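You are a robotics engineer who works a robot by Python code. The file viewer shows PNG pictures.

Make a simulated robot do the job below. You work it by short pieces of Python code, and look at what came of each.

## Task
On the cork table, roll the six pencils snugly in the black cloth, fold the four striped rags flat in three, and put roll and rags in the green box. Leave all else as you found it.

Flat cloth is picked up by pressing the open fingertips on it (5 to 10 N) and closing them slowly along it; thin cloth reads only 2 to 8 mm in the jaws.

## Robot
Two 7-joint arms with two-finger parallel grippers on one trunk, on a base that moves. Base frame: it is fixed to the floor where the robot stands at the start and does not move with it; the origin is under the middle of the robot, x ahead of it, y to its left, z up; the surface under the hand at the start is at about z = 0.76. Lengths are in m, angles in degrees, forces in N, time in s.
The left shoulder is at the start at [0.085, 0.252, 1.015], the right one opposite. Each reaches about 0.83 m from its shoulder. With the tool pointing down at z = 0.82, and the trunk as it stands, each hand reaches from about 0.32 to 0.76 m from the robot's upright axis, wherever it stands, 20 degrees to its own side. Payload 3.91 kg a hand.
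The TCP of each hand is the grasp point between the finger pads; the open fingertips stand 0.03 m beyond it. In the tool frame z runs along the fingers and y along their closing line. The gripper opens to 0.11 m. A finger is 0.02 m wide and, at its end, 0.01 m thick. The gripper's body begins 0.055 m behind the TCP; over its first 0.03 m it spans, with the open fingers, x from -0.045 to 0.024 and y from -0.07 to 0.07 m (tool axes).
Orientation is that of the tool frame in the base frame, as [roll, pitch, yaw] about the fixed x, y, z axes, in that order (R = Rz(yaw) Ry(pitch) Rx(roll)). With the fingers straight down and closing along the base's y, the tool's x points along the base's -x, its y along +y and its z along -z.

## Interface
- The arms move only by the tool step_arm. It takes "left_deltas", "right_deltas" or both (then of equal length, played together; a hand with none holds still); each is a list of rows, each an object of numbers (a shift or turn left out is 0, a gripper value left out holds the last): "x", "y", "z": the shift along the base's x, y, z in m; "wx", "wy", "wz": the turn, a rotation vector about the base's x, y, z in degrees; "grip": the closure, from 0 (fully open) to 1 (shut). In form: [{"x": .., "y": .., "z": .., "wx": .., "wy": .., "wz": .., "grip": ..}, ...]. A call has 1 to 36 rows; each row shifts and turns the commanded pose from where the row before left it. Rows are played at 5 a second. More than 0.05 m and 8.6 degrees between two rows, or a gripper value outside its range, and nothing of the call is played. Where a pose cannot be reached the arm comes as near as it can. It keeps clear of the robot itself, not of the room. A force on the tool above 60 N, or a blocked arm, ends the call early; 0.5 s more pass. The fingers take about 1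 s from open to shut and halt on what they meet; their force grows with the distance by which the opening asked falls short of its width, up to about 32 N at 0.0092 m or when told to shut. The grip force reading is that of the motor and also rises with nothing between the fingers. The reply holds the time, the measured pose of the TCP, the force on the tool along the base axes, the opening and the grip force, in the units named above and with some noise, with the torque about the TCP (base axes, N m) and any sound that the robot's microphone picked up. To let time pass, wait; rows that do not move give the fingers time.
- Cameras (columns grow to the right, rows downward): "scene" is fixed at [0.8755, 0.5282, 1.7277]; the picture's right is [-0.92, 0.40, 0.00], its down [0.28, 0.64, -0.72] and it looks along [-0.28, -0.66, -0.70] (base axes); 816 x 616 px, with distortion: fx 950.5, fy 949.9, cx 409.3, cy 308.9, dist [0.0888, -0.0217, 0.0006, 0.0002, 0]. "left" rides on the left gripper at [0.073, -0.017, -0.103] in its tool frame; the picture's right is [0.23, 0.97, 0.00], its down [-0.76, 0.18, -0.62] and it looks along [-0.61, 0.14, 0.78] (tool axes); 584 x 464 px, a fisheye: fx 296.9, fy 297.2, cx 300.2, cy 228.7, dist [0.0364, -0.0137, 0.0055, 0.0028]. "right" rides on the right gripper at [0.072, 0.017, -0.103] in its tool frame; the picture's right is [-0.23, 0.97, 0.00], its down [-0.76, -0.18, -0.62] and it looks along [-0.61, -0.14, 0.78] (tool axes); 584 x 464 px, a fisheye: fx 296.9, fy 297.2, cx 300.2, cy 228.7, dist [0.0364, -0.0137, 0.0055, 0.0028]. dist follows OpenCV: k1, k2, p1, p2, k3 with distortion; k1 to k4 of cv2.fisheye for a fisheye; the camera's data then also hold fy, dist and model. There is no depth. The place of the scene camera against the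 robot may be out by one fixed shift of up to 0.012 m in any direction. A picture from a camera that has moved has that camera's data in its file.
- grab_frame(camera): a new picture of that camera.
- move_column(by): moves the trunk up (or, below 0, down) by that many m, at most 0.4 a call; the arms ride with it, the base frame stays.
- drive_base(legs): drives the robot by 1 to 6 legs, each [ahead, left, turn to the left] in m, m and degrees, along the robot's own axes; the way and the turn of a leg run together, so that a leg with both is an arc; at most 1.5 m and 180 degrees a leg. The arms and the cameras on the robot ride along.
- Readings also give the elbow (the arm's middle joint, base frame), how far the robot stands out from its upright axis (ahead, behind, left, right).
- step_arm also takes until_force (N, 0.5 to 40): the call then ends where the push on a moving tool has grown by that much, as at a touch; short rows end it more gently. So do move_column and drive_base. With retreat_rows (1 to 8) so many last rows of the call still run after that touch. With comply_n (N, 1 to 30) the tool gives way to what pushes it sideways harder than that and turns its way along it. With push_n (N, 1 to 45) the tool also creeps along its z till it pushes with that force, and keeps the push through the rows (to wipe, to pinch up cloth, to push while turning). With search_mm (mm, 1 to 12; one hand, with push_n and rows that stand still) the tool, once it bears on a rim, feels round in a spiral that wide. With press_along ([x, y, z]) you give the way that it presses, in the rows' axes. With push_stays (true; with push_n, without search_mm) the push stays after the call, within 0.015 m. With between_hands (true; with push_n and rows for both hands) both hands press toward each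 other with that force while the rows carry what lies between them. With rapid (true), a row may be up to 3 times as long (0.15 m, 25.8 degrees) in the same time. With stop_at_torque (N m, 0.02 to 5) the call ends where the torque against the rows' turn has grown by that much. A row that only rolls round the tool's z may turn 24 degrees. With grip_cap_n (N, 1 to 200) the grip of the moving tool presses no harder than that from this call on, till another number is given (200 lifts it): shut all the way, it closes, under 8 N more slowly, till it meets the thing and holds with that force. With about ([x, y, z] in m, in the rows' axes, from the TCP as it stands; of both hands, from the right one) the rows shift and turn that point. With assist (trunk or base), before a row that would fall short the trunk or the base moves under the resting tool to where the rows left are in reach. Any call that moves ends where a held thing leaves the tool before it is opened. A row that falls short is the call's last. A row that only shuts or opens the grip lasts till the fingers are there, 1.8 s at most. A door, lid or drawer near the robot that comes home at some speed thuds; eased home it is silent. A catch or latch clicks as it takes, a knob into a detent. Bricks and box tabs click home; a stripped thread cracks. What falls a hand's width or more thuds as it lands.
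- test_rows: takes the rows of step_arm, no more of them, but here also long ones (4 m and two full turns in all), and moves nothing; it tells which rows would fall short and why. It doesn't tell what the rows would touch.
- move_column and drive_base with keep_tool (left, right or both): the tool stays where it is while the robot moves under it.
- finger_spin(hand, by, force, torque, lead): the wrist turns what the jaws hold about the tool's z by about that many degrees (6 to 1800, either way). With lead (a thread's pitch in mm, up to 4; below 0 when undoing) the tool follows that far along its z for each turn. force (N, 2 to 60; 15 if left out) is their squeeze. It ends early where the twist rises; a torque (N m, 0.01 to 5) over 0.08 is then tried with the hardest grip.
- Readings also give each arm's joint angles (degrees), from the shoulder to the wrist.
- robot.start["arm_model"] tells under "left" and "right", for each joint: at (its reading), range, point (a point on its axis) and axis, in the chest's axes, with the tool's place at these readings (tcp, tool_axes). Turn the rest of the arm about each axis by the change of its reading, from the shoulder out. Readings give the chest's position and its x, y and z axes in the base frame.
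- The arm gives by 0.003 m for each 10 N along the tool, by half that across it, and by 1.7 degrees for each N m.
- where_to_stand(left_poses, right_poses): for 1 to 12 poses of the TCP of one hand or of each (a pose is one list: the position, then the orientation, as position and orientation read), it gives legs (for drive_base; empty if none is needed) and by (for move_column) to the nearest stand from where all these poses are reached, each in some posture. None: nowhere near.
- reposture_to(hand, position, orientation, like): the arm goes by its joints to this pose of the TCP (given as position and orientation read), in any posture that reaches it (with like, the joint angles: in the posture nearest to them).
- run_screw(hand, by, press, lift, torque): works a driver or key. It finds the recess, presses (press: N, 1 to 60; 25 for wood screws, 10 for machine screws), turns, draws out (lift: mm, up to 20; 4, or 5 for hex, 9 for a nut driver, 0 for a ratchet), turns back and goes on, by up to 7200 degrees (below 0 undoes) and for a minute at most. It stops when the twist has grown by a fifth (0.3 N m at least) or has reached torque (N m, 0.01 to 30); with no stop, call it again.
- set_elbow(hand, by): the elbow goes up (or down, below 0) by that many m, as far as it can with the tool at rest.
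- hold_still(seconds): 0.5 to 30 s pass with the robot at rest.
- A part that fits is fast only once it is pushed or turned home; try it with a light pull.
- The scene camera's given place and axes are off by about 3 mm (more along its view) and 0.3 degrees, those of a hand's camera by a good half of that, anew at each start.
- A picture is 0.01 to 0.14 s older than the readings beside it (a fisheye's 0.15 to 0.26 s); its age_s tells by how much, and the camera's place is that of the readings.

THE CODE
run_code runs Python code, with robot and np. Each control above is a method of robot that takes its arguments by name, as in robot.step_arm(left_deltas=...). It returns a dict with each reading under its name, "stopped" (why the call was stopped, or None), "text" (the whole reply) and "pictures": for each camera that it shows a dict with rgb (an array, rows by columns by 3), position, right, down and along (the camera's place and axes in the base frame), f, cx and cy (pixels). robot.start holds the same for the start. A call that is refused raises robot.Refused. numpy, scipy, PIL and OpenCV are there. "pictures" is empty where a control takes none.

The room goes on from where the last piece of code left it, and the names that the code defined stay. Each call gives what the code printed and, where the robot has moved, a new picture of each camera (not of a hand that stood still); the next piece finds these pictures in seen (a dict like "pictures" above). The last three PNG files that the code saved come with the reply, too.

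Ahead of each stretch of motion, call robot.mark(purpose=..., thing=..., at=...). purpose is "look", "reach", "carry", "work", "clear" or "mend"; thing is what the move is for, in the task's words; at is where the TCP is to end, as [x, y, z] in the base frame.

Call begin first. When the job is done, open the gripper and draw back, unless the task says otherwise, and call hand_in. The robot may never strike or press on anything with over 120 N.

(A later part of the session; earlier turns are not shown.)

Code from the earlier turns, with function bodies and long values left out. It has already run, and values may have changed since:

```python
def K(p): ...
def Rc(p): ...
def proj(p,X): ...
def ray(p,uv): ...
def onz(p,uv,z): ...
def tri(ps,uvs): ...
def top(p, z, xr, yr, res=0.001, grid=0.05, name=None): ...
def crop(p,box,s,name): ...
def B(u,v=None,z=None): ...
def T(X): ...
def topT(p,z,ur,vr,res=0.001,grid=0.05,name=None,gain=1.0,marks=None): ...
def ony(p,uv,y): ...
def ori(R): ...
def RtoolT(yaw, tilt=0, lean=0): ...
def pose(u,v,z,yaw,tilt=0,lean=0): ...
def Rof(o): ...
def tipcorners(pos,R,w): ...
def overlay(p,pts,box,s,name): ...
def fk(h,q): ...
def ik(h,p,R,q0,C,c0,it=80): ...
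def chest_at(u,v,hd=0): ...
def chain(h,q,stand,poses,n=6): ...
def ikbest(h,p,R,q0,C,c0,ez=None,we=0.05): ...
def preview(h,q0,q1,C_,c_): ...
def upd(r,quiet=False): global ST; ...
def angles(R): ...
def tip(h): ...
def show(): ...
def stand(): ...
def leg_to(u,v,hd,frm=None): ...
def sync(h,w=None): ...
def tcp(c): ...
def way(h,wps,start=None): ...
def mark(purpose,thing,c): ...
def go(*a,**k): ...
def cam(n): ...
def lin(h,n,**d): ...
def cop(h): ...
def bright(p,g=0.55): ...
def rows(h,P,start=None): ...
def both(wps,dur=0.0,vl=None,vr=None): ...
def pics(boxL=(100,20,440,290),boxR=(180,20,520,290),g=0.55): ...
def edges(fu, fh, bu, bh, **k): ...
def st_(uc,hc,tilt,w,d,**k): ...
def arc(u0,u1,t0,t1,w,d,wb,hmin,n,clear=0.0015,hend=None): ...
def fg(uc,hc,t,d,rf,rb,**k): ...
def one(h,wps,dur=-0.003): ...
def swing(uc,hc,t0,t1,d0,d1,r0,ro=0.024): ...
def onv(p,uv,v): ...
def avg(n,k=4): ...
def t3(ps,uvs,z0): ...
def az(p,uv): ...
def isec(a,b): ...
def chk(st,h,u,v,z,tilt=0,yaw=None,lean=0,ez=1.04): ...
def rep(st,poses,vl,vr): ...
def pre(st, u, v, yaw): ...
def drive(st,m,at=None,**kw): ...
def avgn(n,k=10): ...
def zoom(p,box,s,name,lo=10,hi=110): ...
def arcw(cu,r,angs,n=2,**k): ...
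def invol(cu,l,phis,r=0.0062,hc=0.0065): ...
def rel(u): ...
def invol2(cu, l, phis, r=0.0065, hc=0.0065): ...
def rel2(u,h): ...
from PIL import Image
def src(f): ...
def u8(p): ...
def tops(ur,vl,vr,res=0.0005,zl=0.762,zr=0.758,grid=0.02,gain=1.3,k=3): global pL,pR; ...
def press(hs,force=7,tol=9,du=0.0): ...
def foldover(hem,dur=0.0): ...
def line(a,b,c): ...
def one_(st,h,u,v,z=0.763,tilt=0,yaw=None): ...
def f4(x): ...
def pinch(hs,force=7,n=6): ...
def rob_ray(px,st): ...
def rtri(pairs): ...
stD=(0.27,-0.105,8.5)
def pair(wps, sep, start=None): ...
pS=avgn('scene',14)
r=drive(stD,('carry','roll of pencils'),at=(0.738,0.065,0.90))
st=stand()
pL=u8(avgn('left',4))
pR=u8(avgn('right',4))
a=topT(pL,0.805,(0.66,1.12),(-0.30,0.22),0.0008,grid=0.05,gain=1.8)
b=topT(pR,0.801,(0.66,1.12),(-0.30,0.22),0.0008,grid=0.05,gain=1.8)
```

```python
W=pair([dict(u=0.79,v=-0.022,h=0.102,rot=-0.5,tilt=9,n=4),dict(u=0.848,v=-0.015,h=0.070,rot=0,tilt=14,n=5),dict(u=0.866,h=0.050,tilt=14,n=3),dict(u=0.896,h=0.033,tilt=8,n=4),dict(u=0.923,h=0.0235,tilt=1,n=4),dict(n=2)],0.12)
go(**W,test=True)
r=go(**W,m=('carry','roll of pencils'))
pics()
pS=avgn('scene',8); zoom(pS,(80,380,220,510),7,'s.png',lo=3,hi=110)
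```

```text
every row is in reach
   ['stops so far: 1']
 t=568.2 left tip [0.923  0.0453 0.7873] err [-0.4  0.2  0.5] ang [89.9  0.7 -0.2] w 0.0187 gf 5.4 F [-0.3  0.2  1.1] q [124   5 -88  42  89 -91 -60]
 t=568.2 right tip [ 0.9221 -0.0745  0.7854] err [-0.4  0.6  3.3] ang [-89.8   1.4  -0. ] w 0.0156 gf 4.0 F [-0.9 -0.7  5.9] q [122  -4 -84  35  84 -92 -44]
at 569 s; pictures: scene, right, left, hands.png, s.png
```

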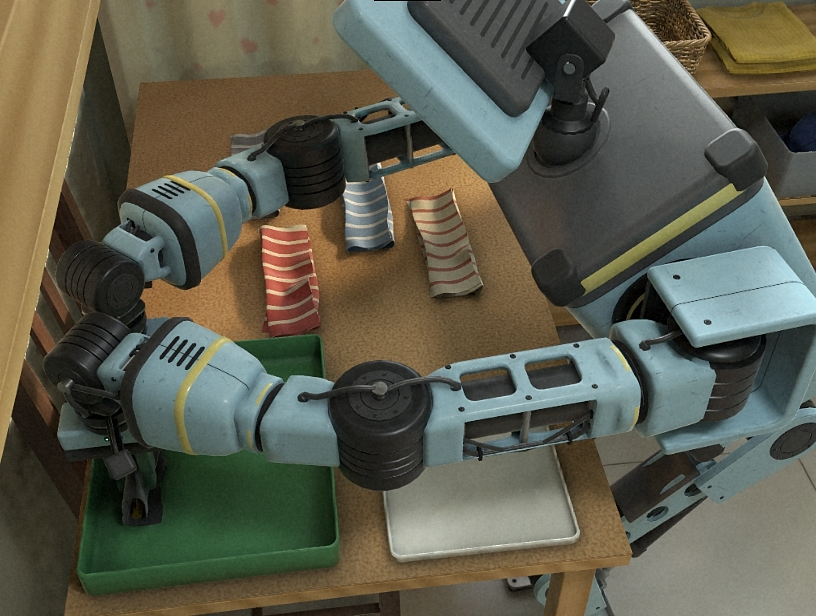

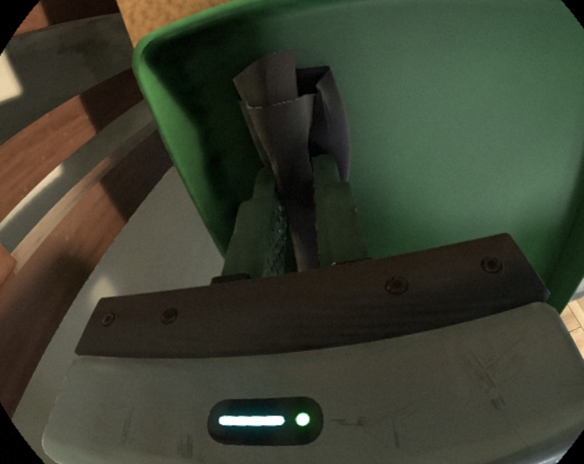

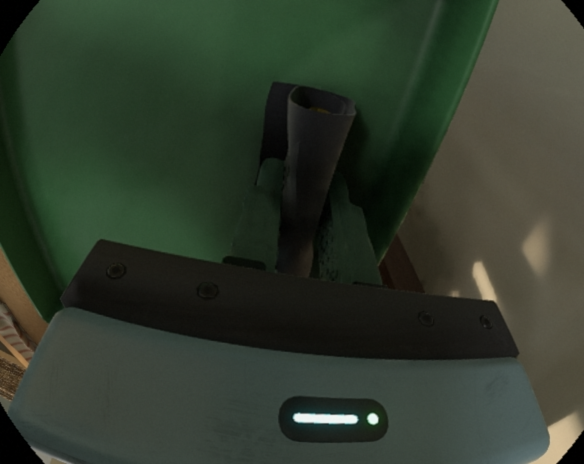

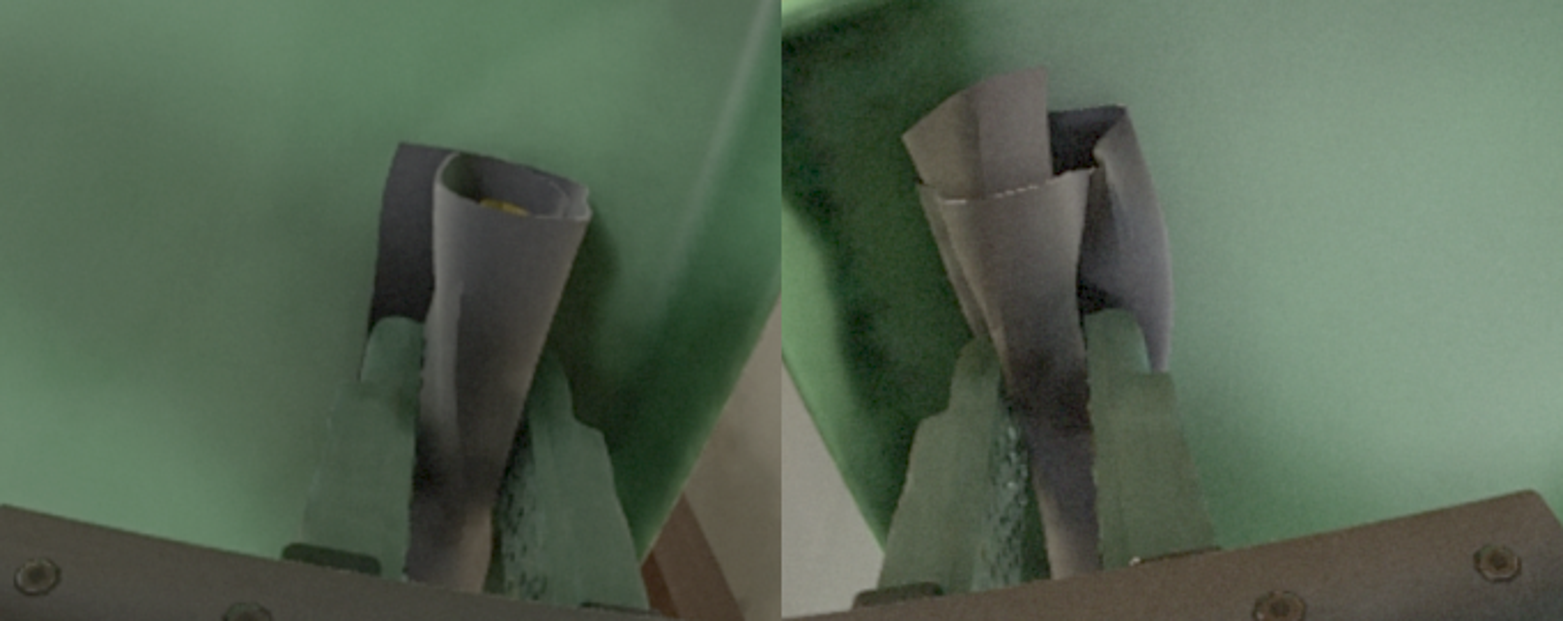

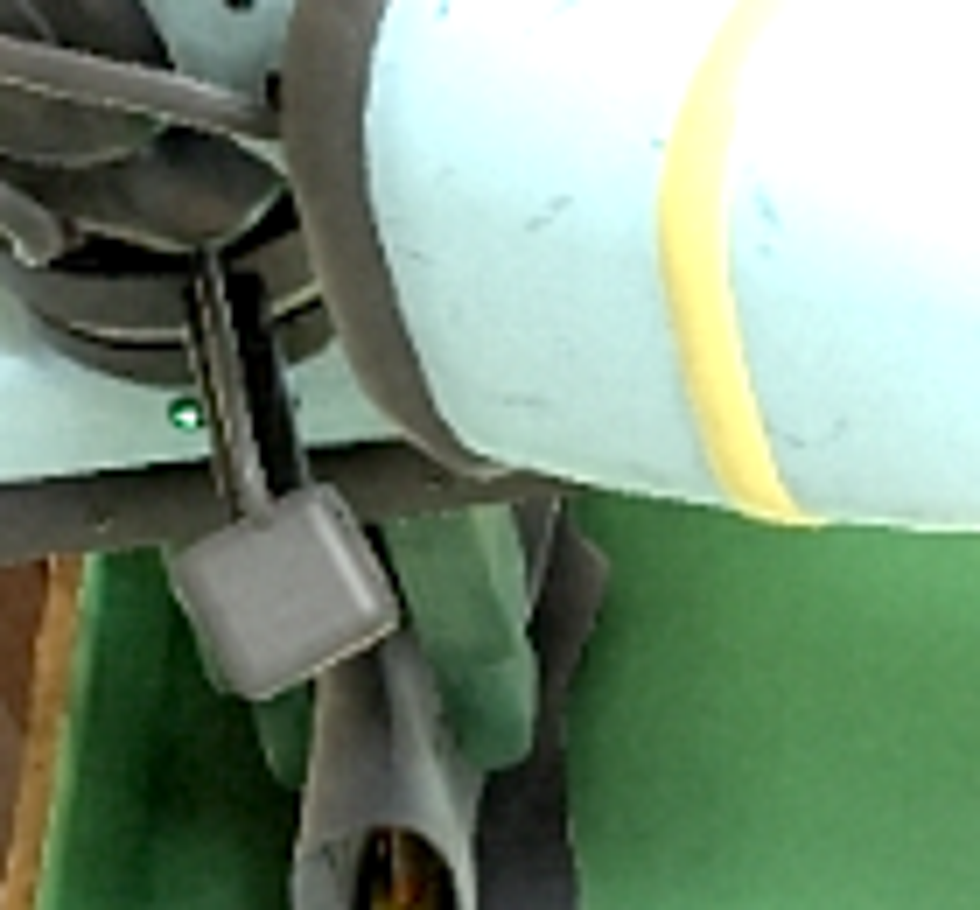

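```python
W=pair([dict(h=0.029,tilt=0,w=0.021,n=2),dict(u=0.922,h=0.029,w=0.040,n=6),dict(n=3)],0.12)
r=go(**W,m=('clear','roll of pencils'))
pics()
pS=avgn('scene',8); zoom(pS,(90,440,200,550),8,'s.png',lo=3,hi=110)
```

```text
['stops so far: 1']
 t=571.6 left tip [0.9227 0.0449 0.7917] err [ 0.2 -0.3 -0.6] ang [90.  -0.3  0.2] w 0.0406 gf 0.1 F [ 0.1 -0.9 -0.6] q [124   6 -88  45  88 -90 -58]
 t=571.6 right tip [ 0.9214 -0.0746  0.7878] err [-0.2  0.6  0.1] ang [-90.2  -0.1  -0. ] w 0.0395 gf 0.1 F [ 0.3 -0.  -0.2] q [123  -2 -87  40  86 -91 -41]
at 572 s; pictures: scene, right, left, hands.png, s.png
```

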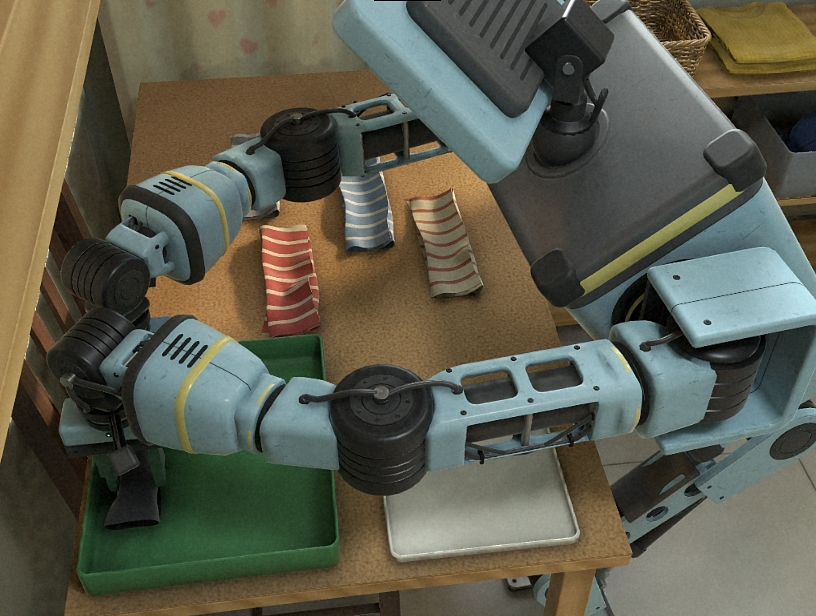

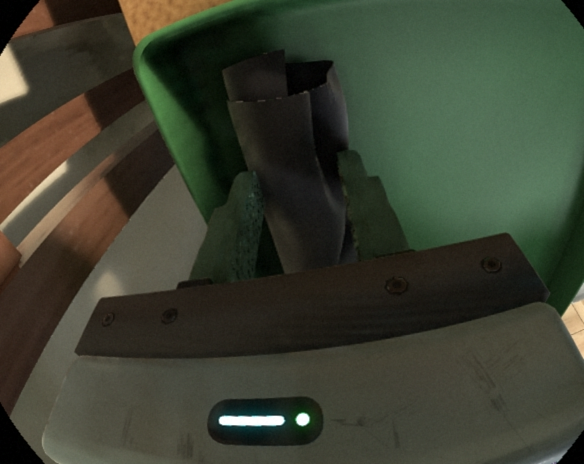

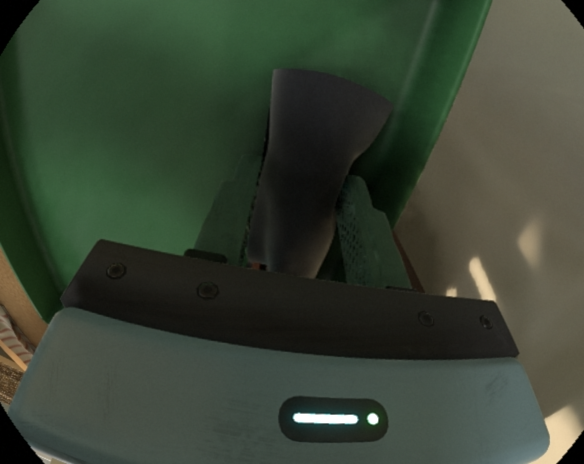

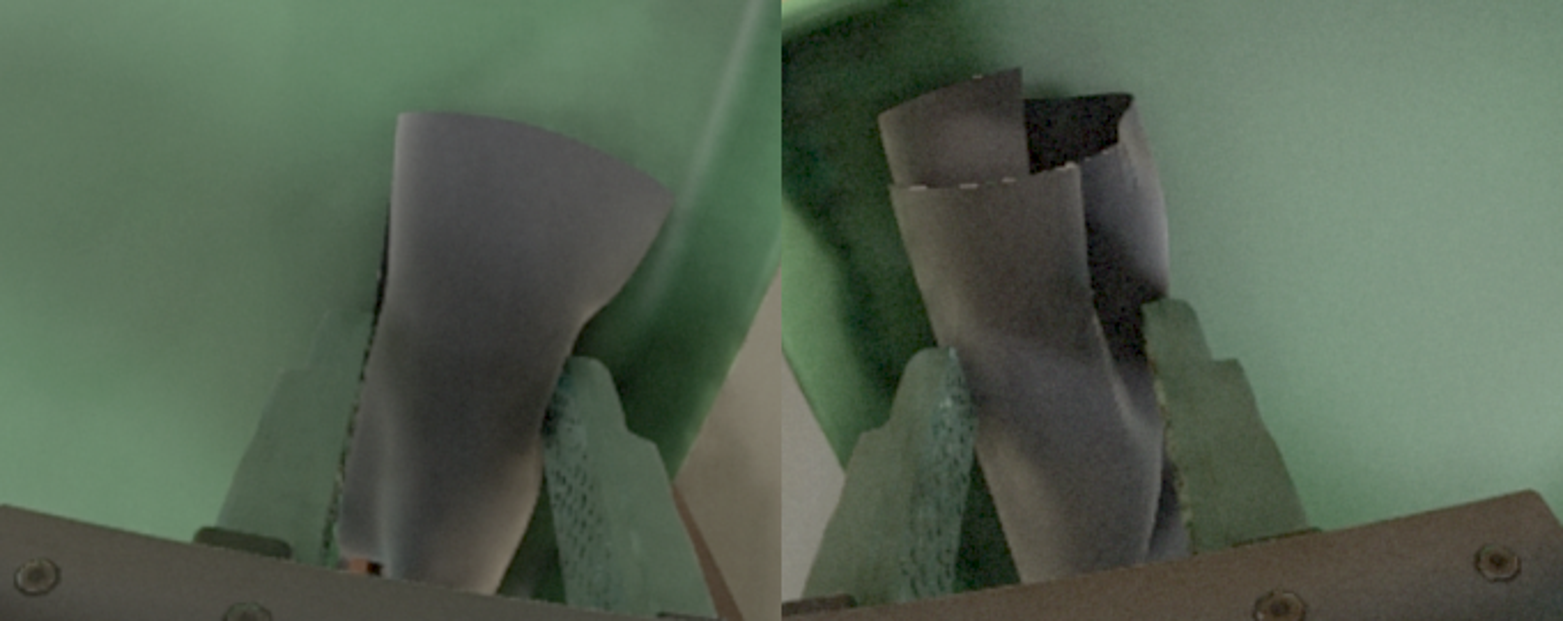

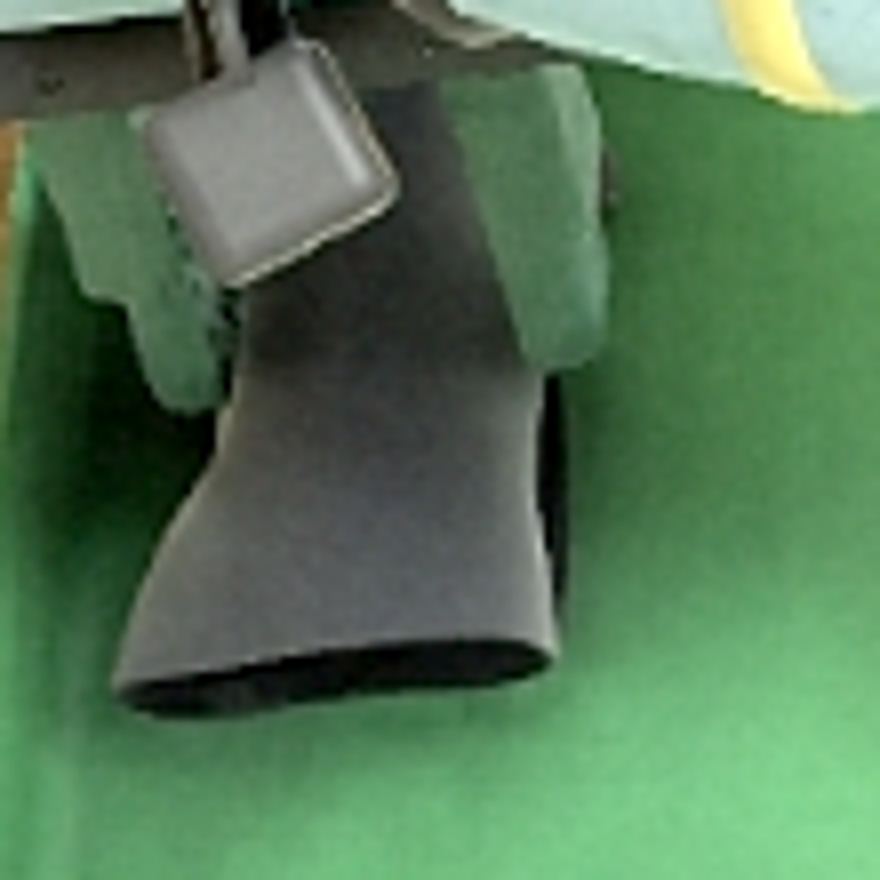

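```python
pL=avgn('left',8); pR=avgn('right',8)
zoom(pL,(225,200,345,290),7,'l.png',lo=5,hi=90); zoom(pR,(270,130,390,290),7,'r.png',lo=5,hi=100)
for z in (0.77,0.78,0.79,0.80): print(z,T(onz(pL,[(256,266)],z)[0]).round(3))
```

```text
0.77 [ 0.909 -0.044  0.77 ]
0.78 [ 0.909 -0.034  0.78 ]
0.79 [ 0.908 -0.024  0.79 ]
0.8 [ 0.908 -0.013  0.8  ]
at 572 s; pictures: l.png, r.png
```

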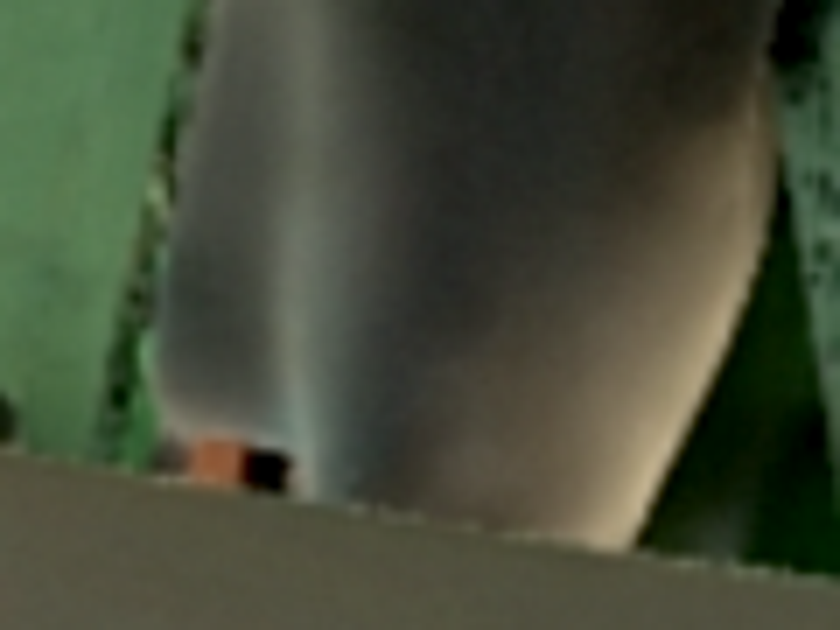

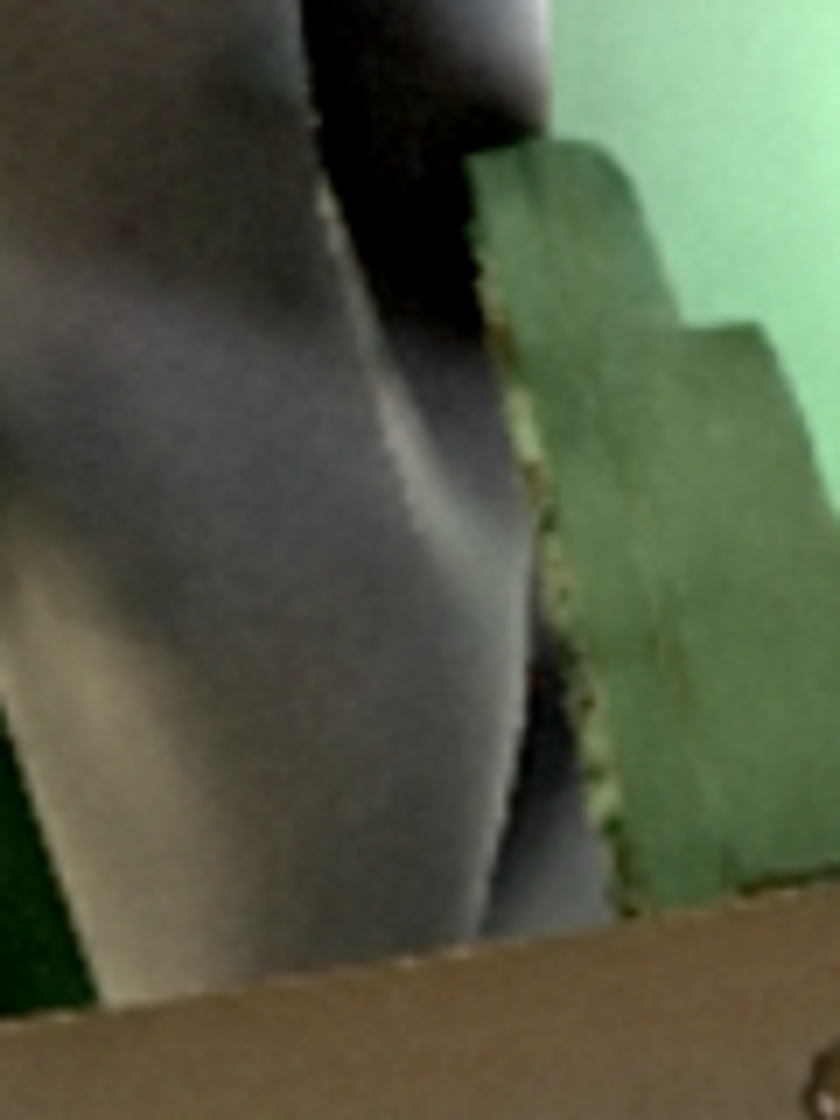

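```python
W=pair([dict(u=0.921,h=0.034,w=0.056,n=3),dict(u=0.915,h=0.062,w=0.062,n=3),dict(u=0.865,h=0.085,w=0.066,tilt=-8,n=4),dict(n=1)],0.12)
r=go(**W,m=('clear','roll of pencils'))
tops((0.85,0.99),(-0.06,0.12),(-0.165,0.015),res=0.00025,zl=0.775,zr=0.771,gain=2.0,k=6)
pS=avgn('scene',10); zoom(pS,(90,360,210,550),6,'s.png',lo=3,hi=110)
```

```text
['stops so far: 1']
 t=574.4 left tip [0.8651 0.0458 0.8485] err [-0.4  0.7  0.2] ang [90.  -8.3 -0.1] w 0.0666 gf 0.1 F [ 0.3 -0.6 -0.3] q [129  22 -87  80  86 -90 -39]
 t=574.4 right tip [ 0.864  -0.0749  0.8434] err [-0.5  0.2 -0.3] ang [-90.2  -7.9  -0. ] w 0.0655 gf 0.1 F [ 0.5  0.  -0.2] q [128  10 -86  74  84 -92 -19]
at 574 s; pictures: scene, right, left, top.png, s.png
```

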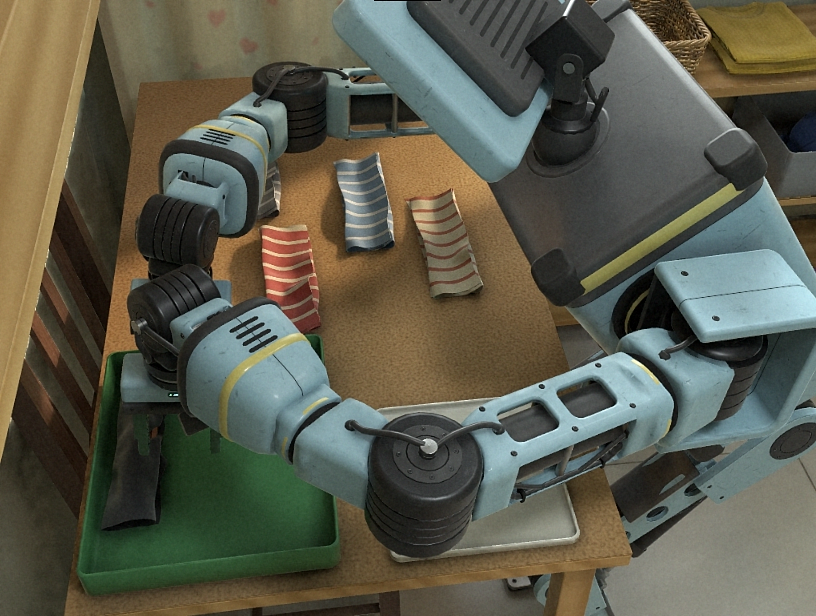

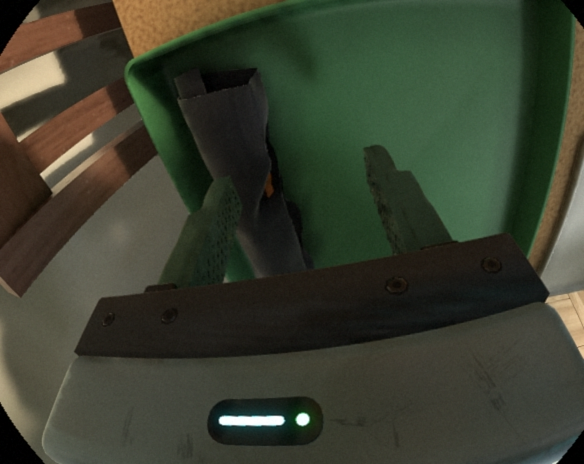

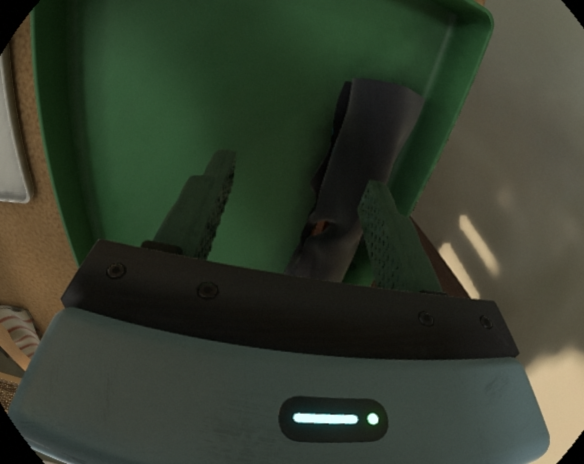

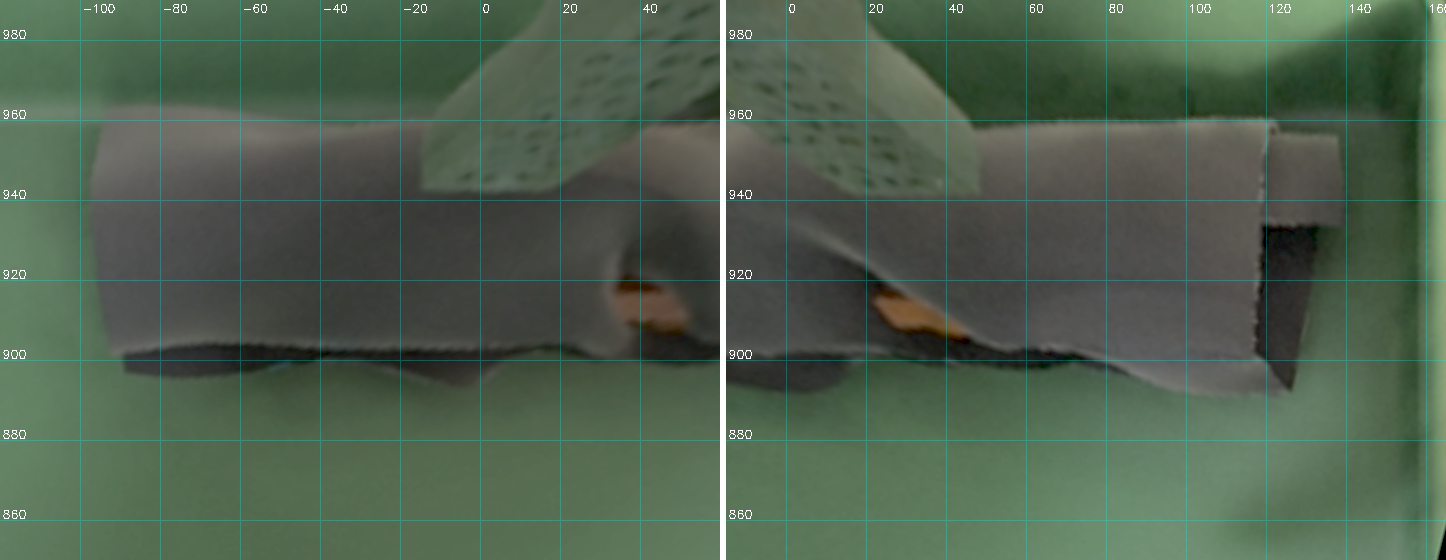

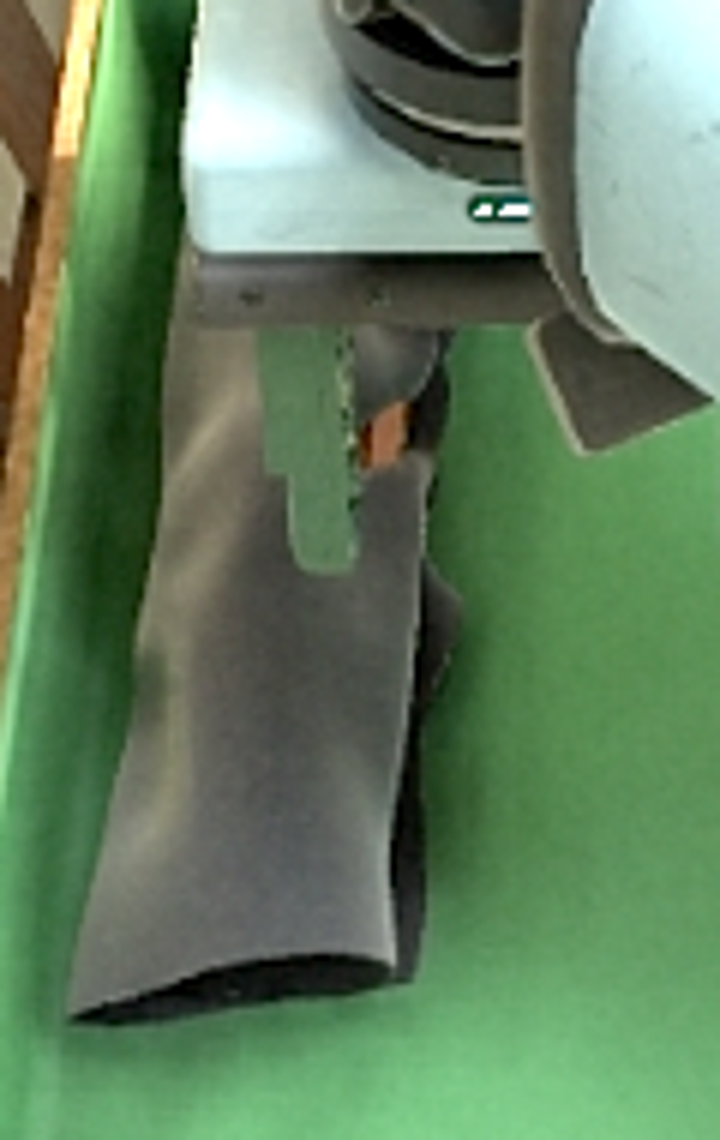

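```python
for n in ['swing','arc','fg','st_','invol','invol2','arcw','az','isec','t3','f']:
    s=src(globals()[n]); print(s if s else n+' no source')
for k,v in list(globals().items()):
    if isinstance(v,dict) and 'rgb' in v: print(k,v['rgb'].shape,np.round(T(v['position']),3))
import os,glob; print([(f,int(os.path.getmtime(f))) for f in sorted(glob.glob('*.png'),key=os.path.getmtime)])
```

```text
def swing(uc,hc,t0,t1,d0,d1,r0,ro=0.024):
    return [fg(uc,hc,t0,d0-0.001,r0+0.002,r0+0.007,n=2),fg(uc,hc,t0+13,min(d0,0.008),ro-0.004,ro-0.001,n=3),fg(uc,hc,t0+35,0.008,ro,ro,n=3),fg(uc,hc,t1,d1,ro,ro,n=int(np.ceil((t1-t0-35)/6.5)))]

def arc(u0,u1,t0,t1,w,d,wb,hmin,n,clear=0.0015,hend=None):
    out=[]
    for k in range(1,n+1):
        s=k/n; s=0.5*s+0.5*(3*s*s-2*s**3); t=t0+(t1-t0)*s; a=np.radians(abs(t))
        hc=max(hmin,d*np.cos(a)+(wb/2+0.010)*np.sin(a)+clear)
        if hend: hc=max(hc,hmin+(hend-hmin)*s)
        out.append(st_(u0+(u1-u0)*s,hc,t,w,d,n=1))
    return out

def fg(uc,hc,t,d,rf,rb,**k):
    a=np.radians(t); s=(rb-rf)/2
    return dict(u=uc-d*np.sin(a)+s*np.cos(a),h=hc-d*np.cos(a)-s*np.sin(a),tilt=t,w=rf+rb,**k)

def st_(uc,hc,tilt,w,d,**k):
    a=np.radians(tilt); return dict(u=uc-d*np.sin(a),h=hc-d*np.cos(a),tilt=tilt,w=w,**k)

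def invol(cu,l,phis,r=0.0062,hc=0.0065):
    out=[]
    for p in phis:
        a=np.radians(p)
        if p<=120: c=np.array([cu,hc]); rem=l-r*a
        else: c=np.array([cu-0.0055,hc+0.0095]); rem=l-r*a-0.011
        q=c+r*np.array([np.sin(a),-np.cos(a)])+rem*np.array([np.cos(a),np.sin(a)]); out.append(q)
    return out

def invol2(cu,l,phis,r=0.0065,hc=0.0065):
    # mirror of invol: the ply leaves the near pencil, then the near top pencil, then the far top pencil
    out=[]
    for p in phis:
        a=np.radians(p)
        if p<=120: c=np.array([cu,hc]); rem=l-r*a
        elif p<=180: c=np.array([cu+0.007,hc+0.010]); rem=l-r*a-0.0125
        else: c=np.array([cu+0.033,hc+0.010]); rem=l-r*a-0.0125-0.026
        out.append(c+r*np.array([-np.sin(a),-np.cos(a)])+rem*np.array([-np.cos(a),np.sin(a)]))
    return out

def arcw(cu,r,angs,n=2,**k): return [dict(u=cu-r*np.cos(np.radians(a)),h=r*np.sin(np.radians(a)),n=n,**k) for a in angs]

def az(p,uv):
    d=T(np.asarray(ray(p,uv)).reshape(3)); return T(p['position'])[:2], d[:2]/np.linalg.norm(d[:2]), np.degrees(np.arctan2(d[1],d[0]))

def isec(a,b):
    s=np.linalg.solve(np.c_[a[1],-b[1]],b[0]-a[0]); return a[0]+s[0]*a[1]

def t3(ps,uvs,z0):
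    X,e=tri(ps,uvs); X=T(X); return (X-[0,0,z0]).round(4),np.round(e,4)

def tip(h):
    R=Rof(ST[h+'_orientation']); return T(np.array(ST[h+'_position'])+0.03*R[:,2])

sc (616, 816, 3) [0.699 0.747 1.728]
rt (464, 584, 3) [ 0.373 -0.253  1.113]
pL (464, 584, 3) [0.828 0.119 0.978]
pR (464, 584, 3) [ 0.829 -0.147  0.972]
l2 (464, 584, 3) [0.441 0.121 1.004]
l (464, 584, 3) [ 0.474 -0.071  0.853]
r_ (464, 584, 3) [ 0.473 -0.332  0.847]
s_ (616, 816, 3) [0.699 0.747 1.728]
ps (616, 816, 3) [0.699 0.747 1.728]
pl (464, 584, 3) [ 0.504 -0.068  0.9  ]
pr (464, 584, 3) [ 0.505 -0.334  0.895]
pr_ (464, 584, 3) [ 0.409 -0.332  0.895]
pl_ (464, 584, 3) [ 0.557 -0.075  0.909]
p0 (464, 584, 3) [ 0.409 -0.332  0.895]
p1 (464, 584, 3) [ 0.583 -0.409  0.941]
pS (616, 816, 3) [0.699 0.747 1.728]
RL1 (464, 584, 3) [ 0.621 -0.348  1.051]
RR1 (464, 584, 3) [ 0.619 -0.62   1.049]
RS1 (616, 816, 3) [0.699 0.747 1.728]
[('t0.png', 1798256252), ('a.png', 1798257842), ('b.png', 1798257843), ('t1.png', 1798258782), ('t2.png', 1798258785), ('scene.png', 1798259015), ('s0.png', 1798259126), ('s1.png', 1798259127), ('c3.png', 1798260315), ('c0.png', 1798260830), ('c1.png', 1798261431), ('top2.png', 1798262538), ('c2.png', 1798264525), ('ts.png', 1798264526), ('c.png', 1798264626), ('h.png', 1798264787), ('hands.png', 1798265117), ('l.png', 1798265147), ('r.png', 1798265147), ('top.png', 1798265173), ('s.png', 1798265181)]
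at 574 s; pictures: none, as the robot has not moved
```

View top2.png

```text
The path top2.png is not an absolute path, it should start with `/`. Maybe you meant /top2.png?
```

```python
print(os.getcwd())
ims=[Image.open(f).convert('RGB') for f in ('top2.png','c1.png','c0.png','c3.png')]
print([i.size for i in ims])
ims[0].save('o1.png'); ims[1].save('o2.png')
z=[Image.fromarray(bright(u8(globals()[k]),0.55)['rgb']) for k in ('pl_','p1','l','r_')]
im=Image.new('RGB',(584*2,464*2))
for i,a in enumerate(z): im.paste(a,(584*(i%2),464*(i//2)))
im.save('o3.png')
```

```text
/workdir/runs/start0
[(550, 851), (1000, 850), (1100, 1150), (1000, 1150)]
at 574 s; pictures: o1.png, o2.png, o3.png
```

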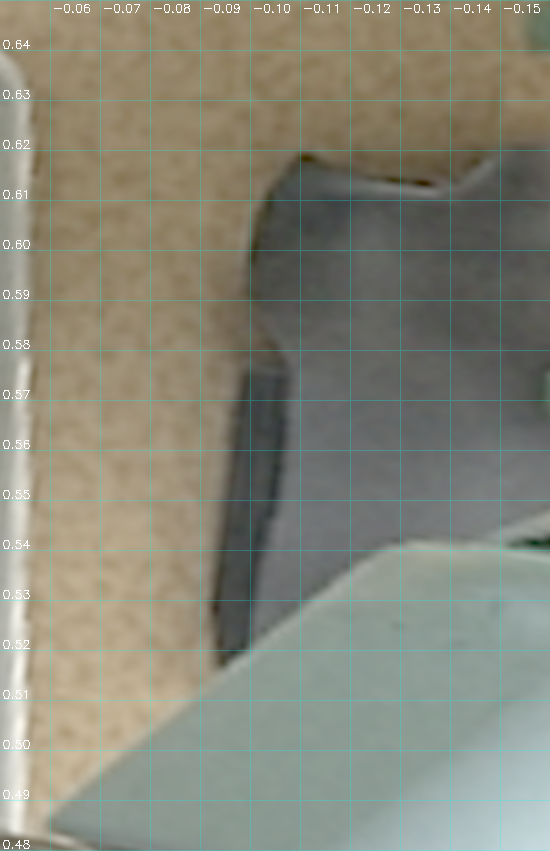

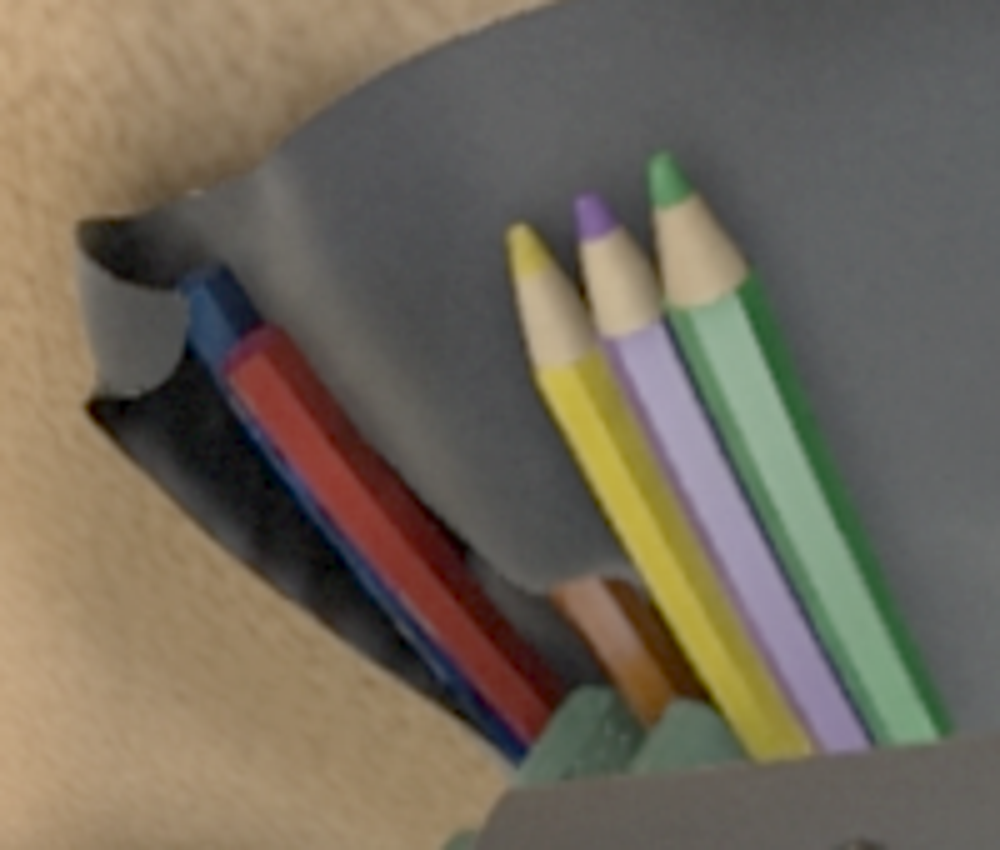

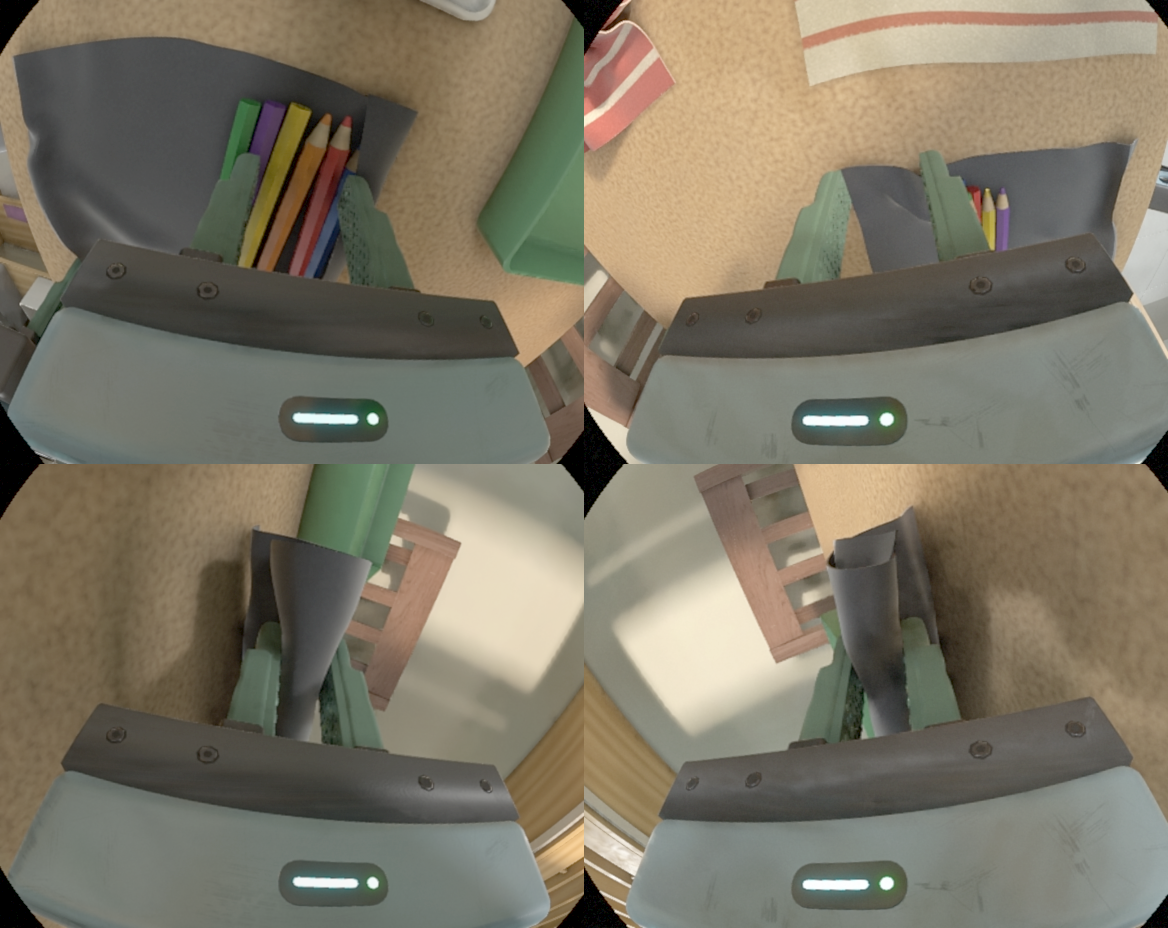

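```python
pL=avgn('left',10); pR=avgn('right',10); pS=avgn('scene',20)
zoom(pL,(275,70,435,290),5,'l.png',lo=8,hi=75); zoom(pR,(170,55,330,285),5,'r.png',lo=8,hi=95)
zoom(pS,(95,385,185,540),7,'s.png',lo=3,hi=85)
```

```text
at 574 s; pictures: l.png, r.png, s.png
```

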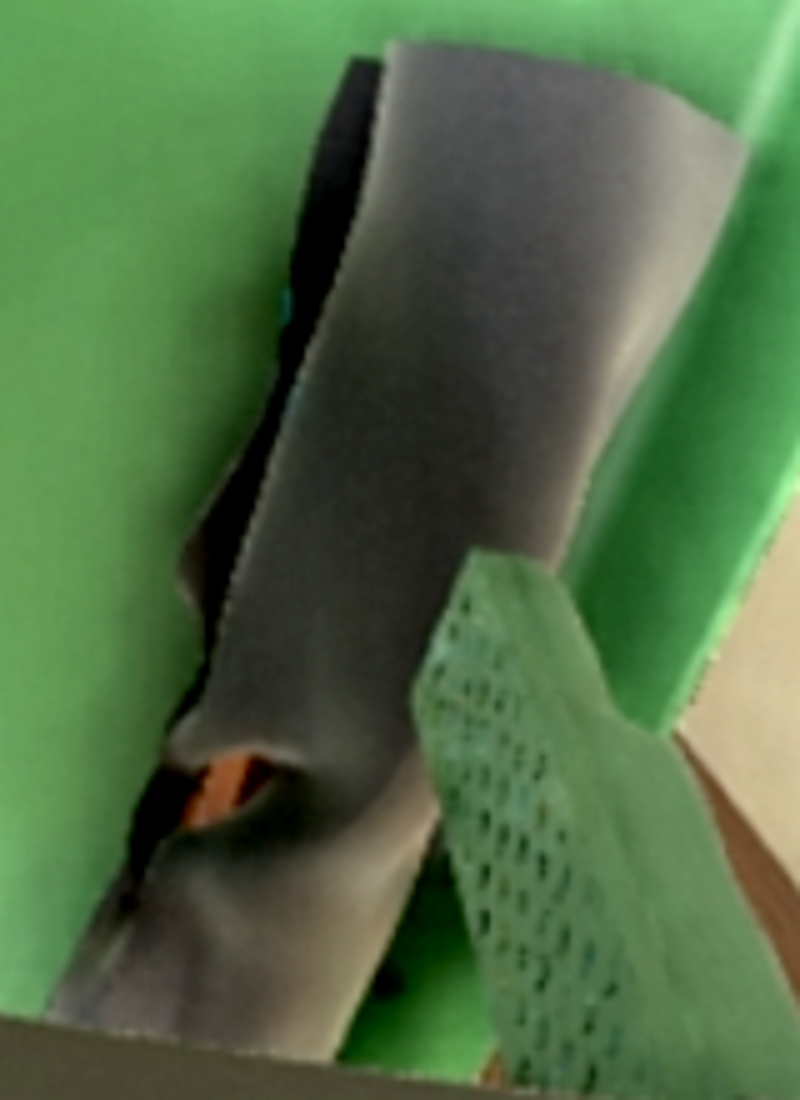

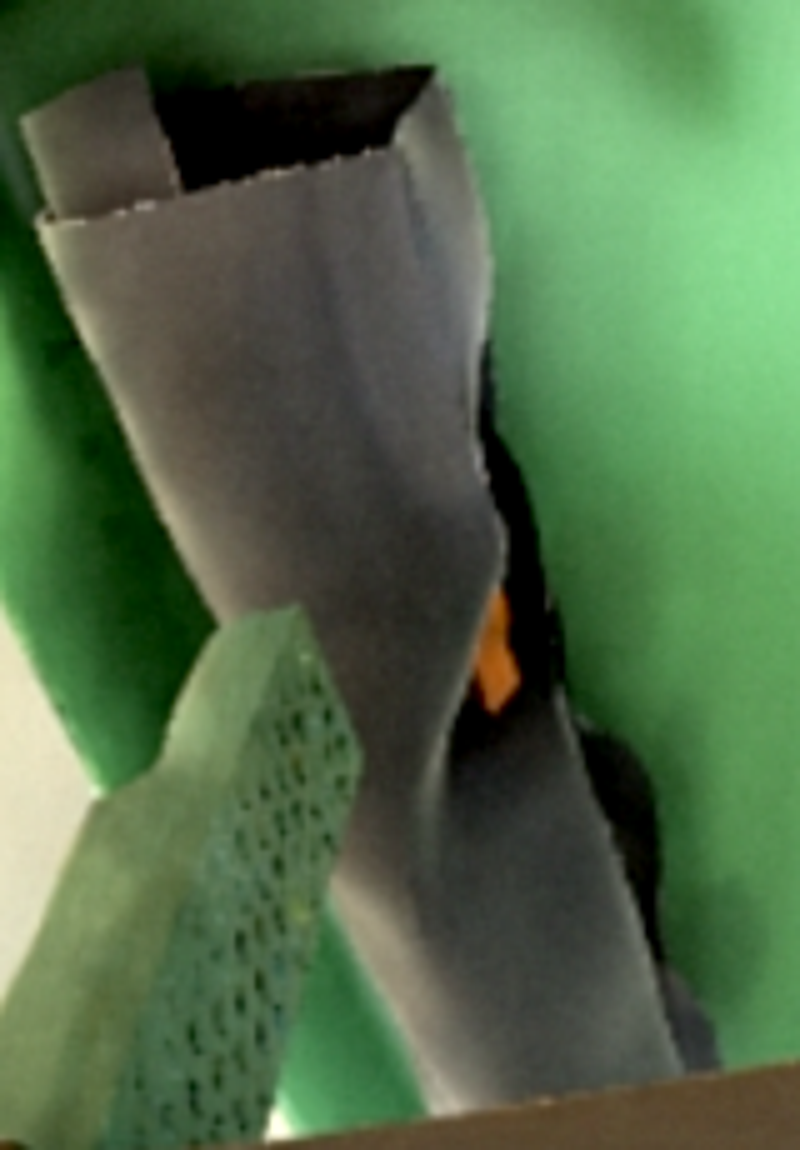

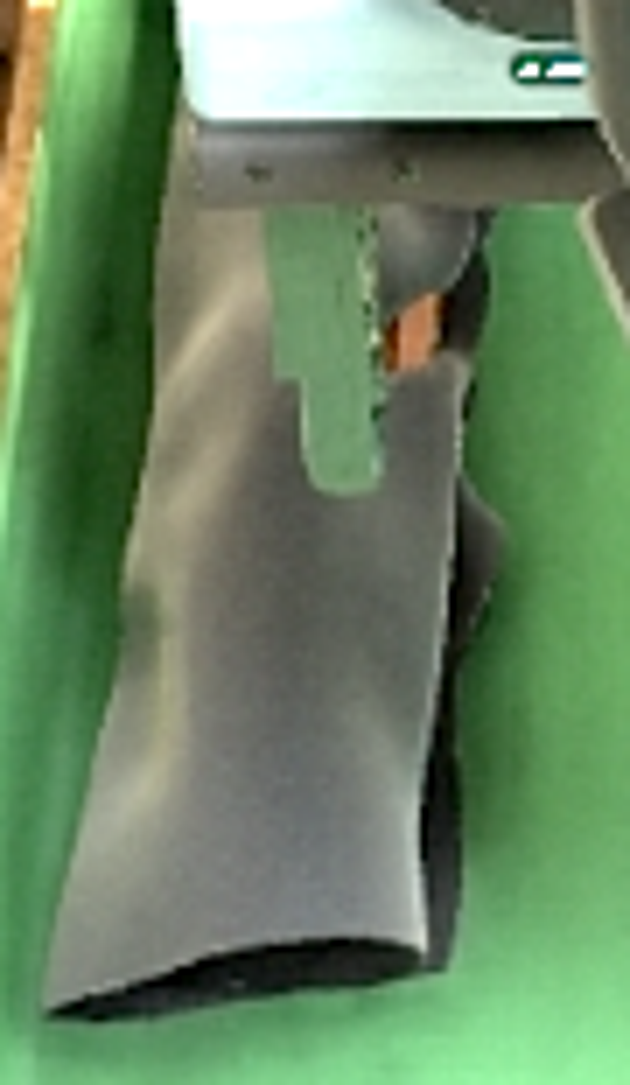

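```python
tops((0.87,0.98),(-0.06,0.11),(-0.15,0.02),res=0.0002,zl=0.766,zr=0.762,gain=2.2,k=10,grid=0.01)
pLf=pL; pRf=pR
print('dart',[ (T(x).round(4),np.round(e,4)) for x,e in [tri([pL,pS],[(275+178/5,70+578/5),(95+507/7,385+535/7)])]])
print('tail corner',[ (T(x).round(4),np.round(e,4)) for x,e in [tri([pL,pS],[(275+350/5,70+60/5),(95+447/7,385+970/7)])]])
print('orange',[ (T(x).round(4),np.round(e,4)) for x,e in [tri([pL,pR],[(275+225/5,70+790/5),(170+497/5,55+650/5)])]])
```

```text
dart [(array([ 0.9019, -0.0119,  0.7543]), array([0.0008, 0.0008]))]
tail corner [(array([0.903 , 0.086 , 0.7652]), array([0.0024, 0.0024]))]
orange [(array([ 0.9097, -0.0379,  0.7799]), array([0.0028, 0.0028]))]
at 574 s; pictures: top.png
```

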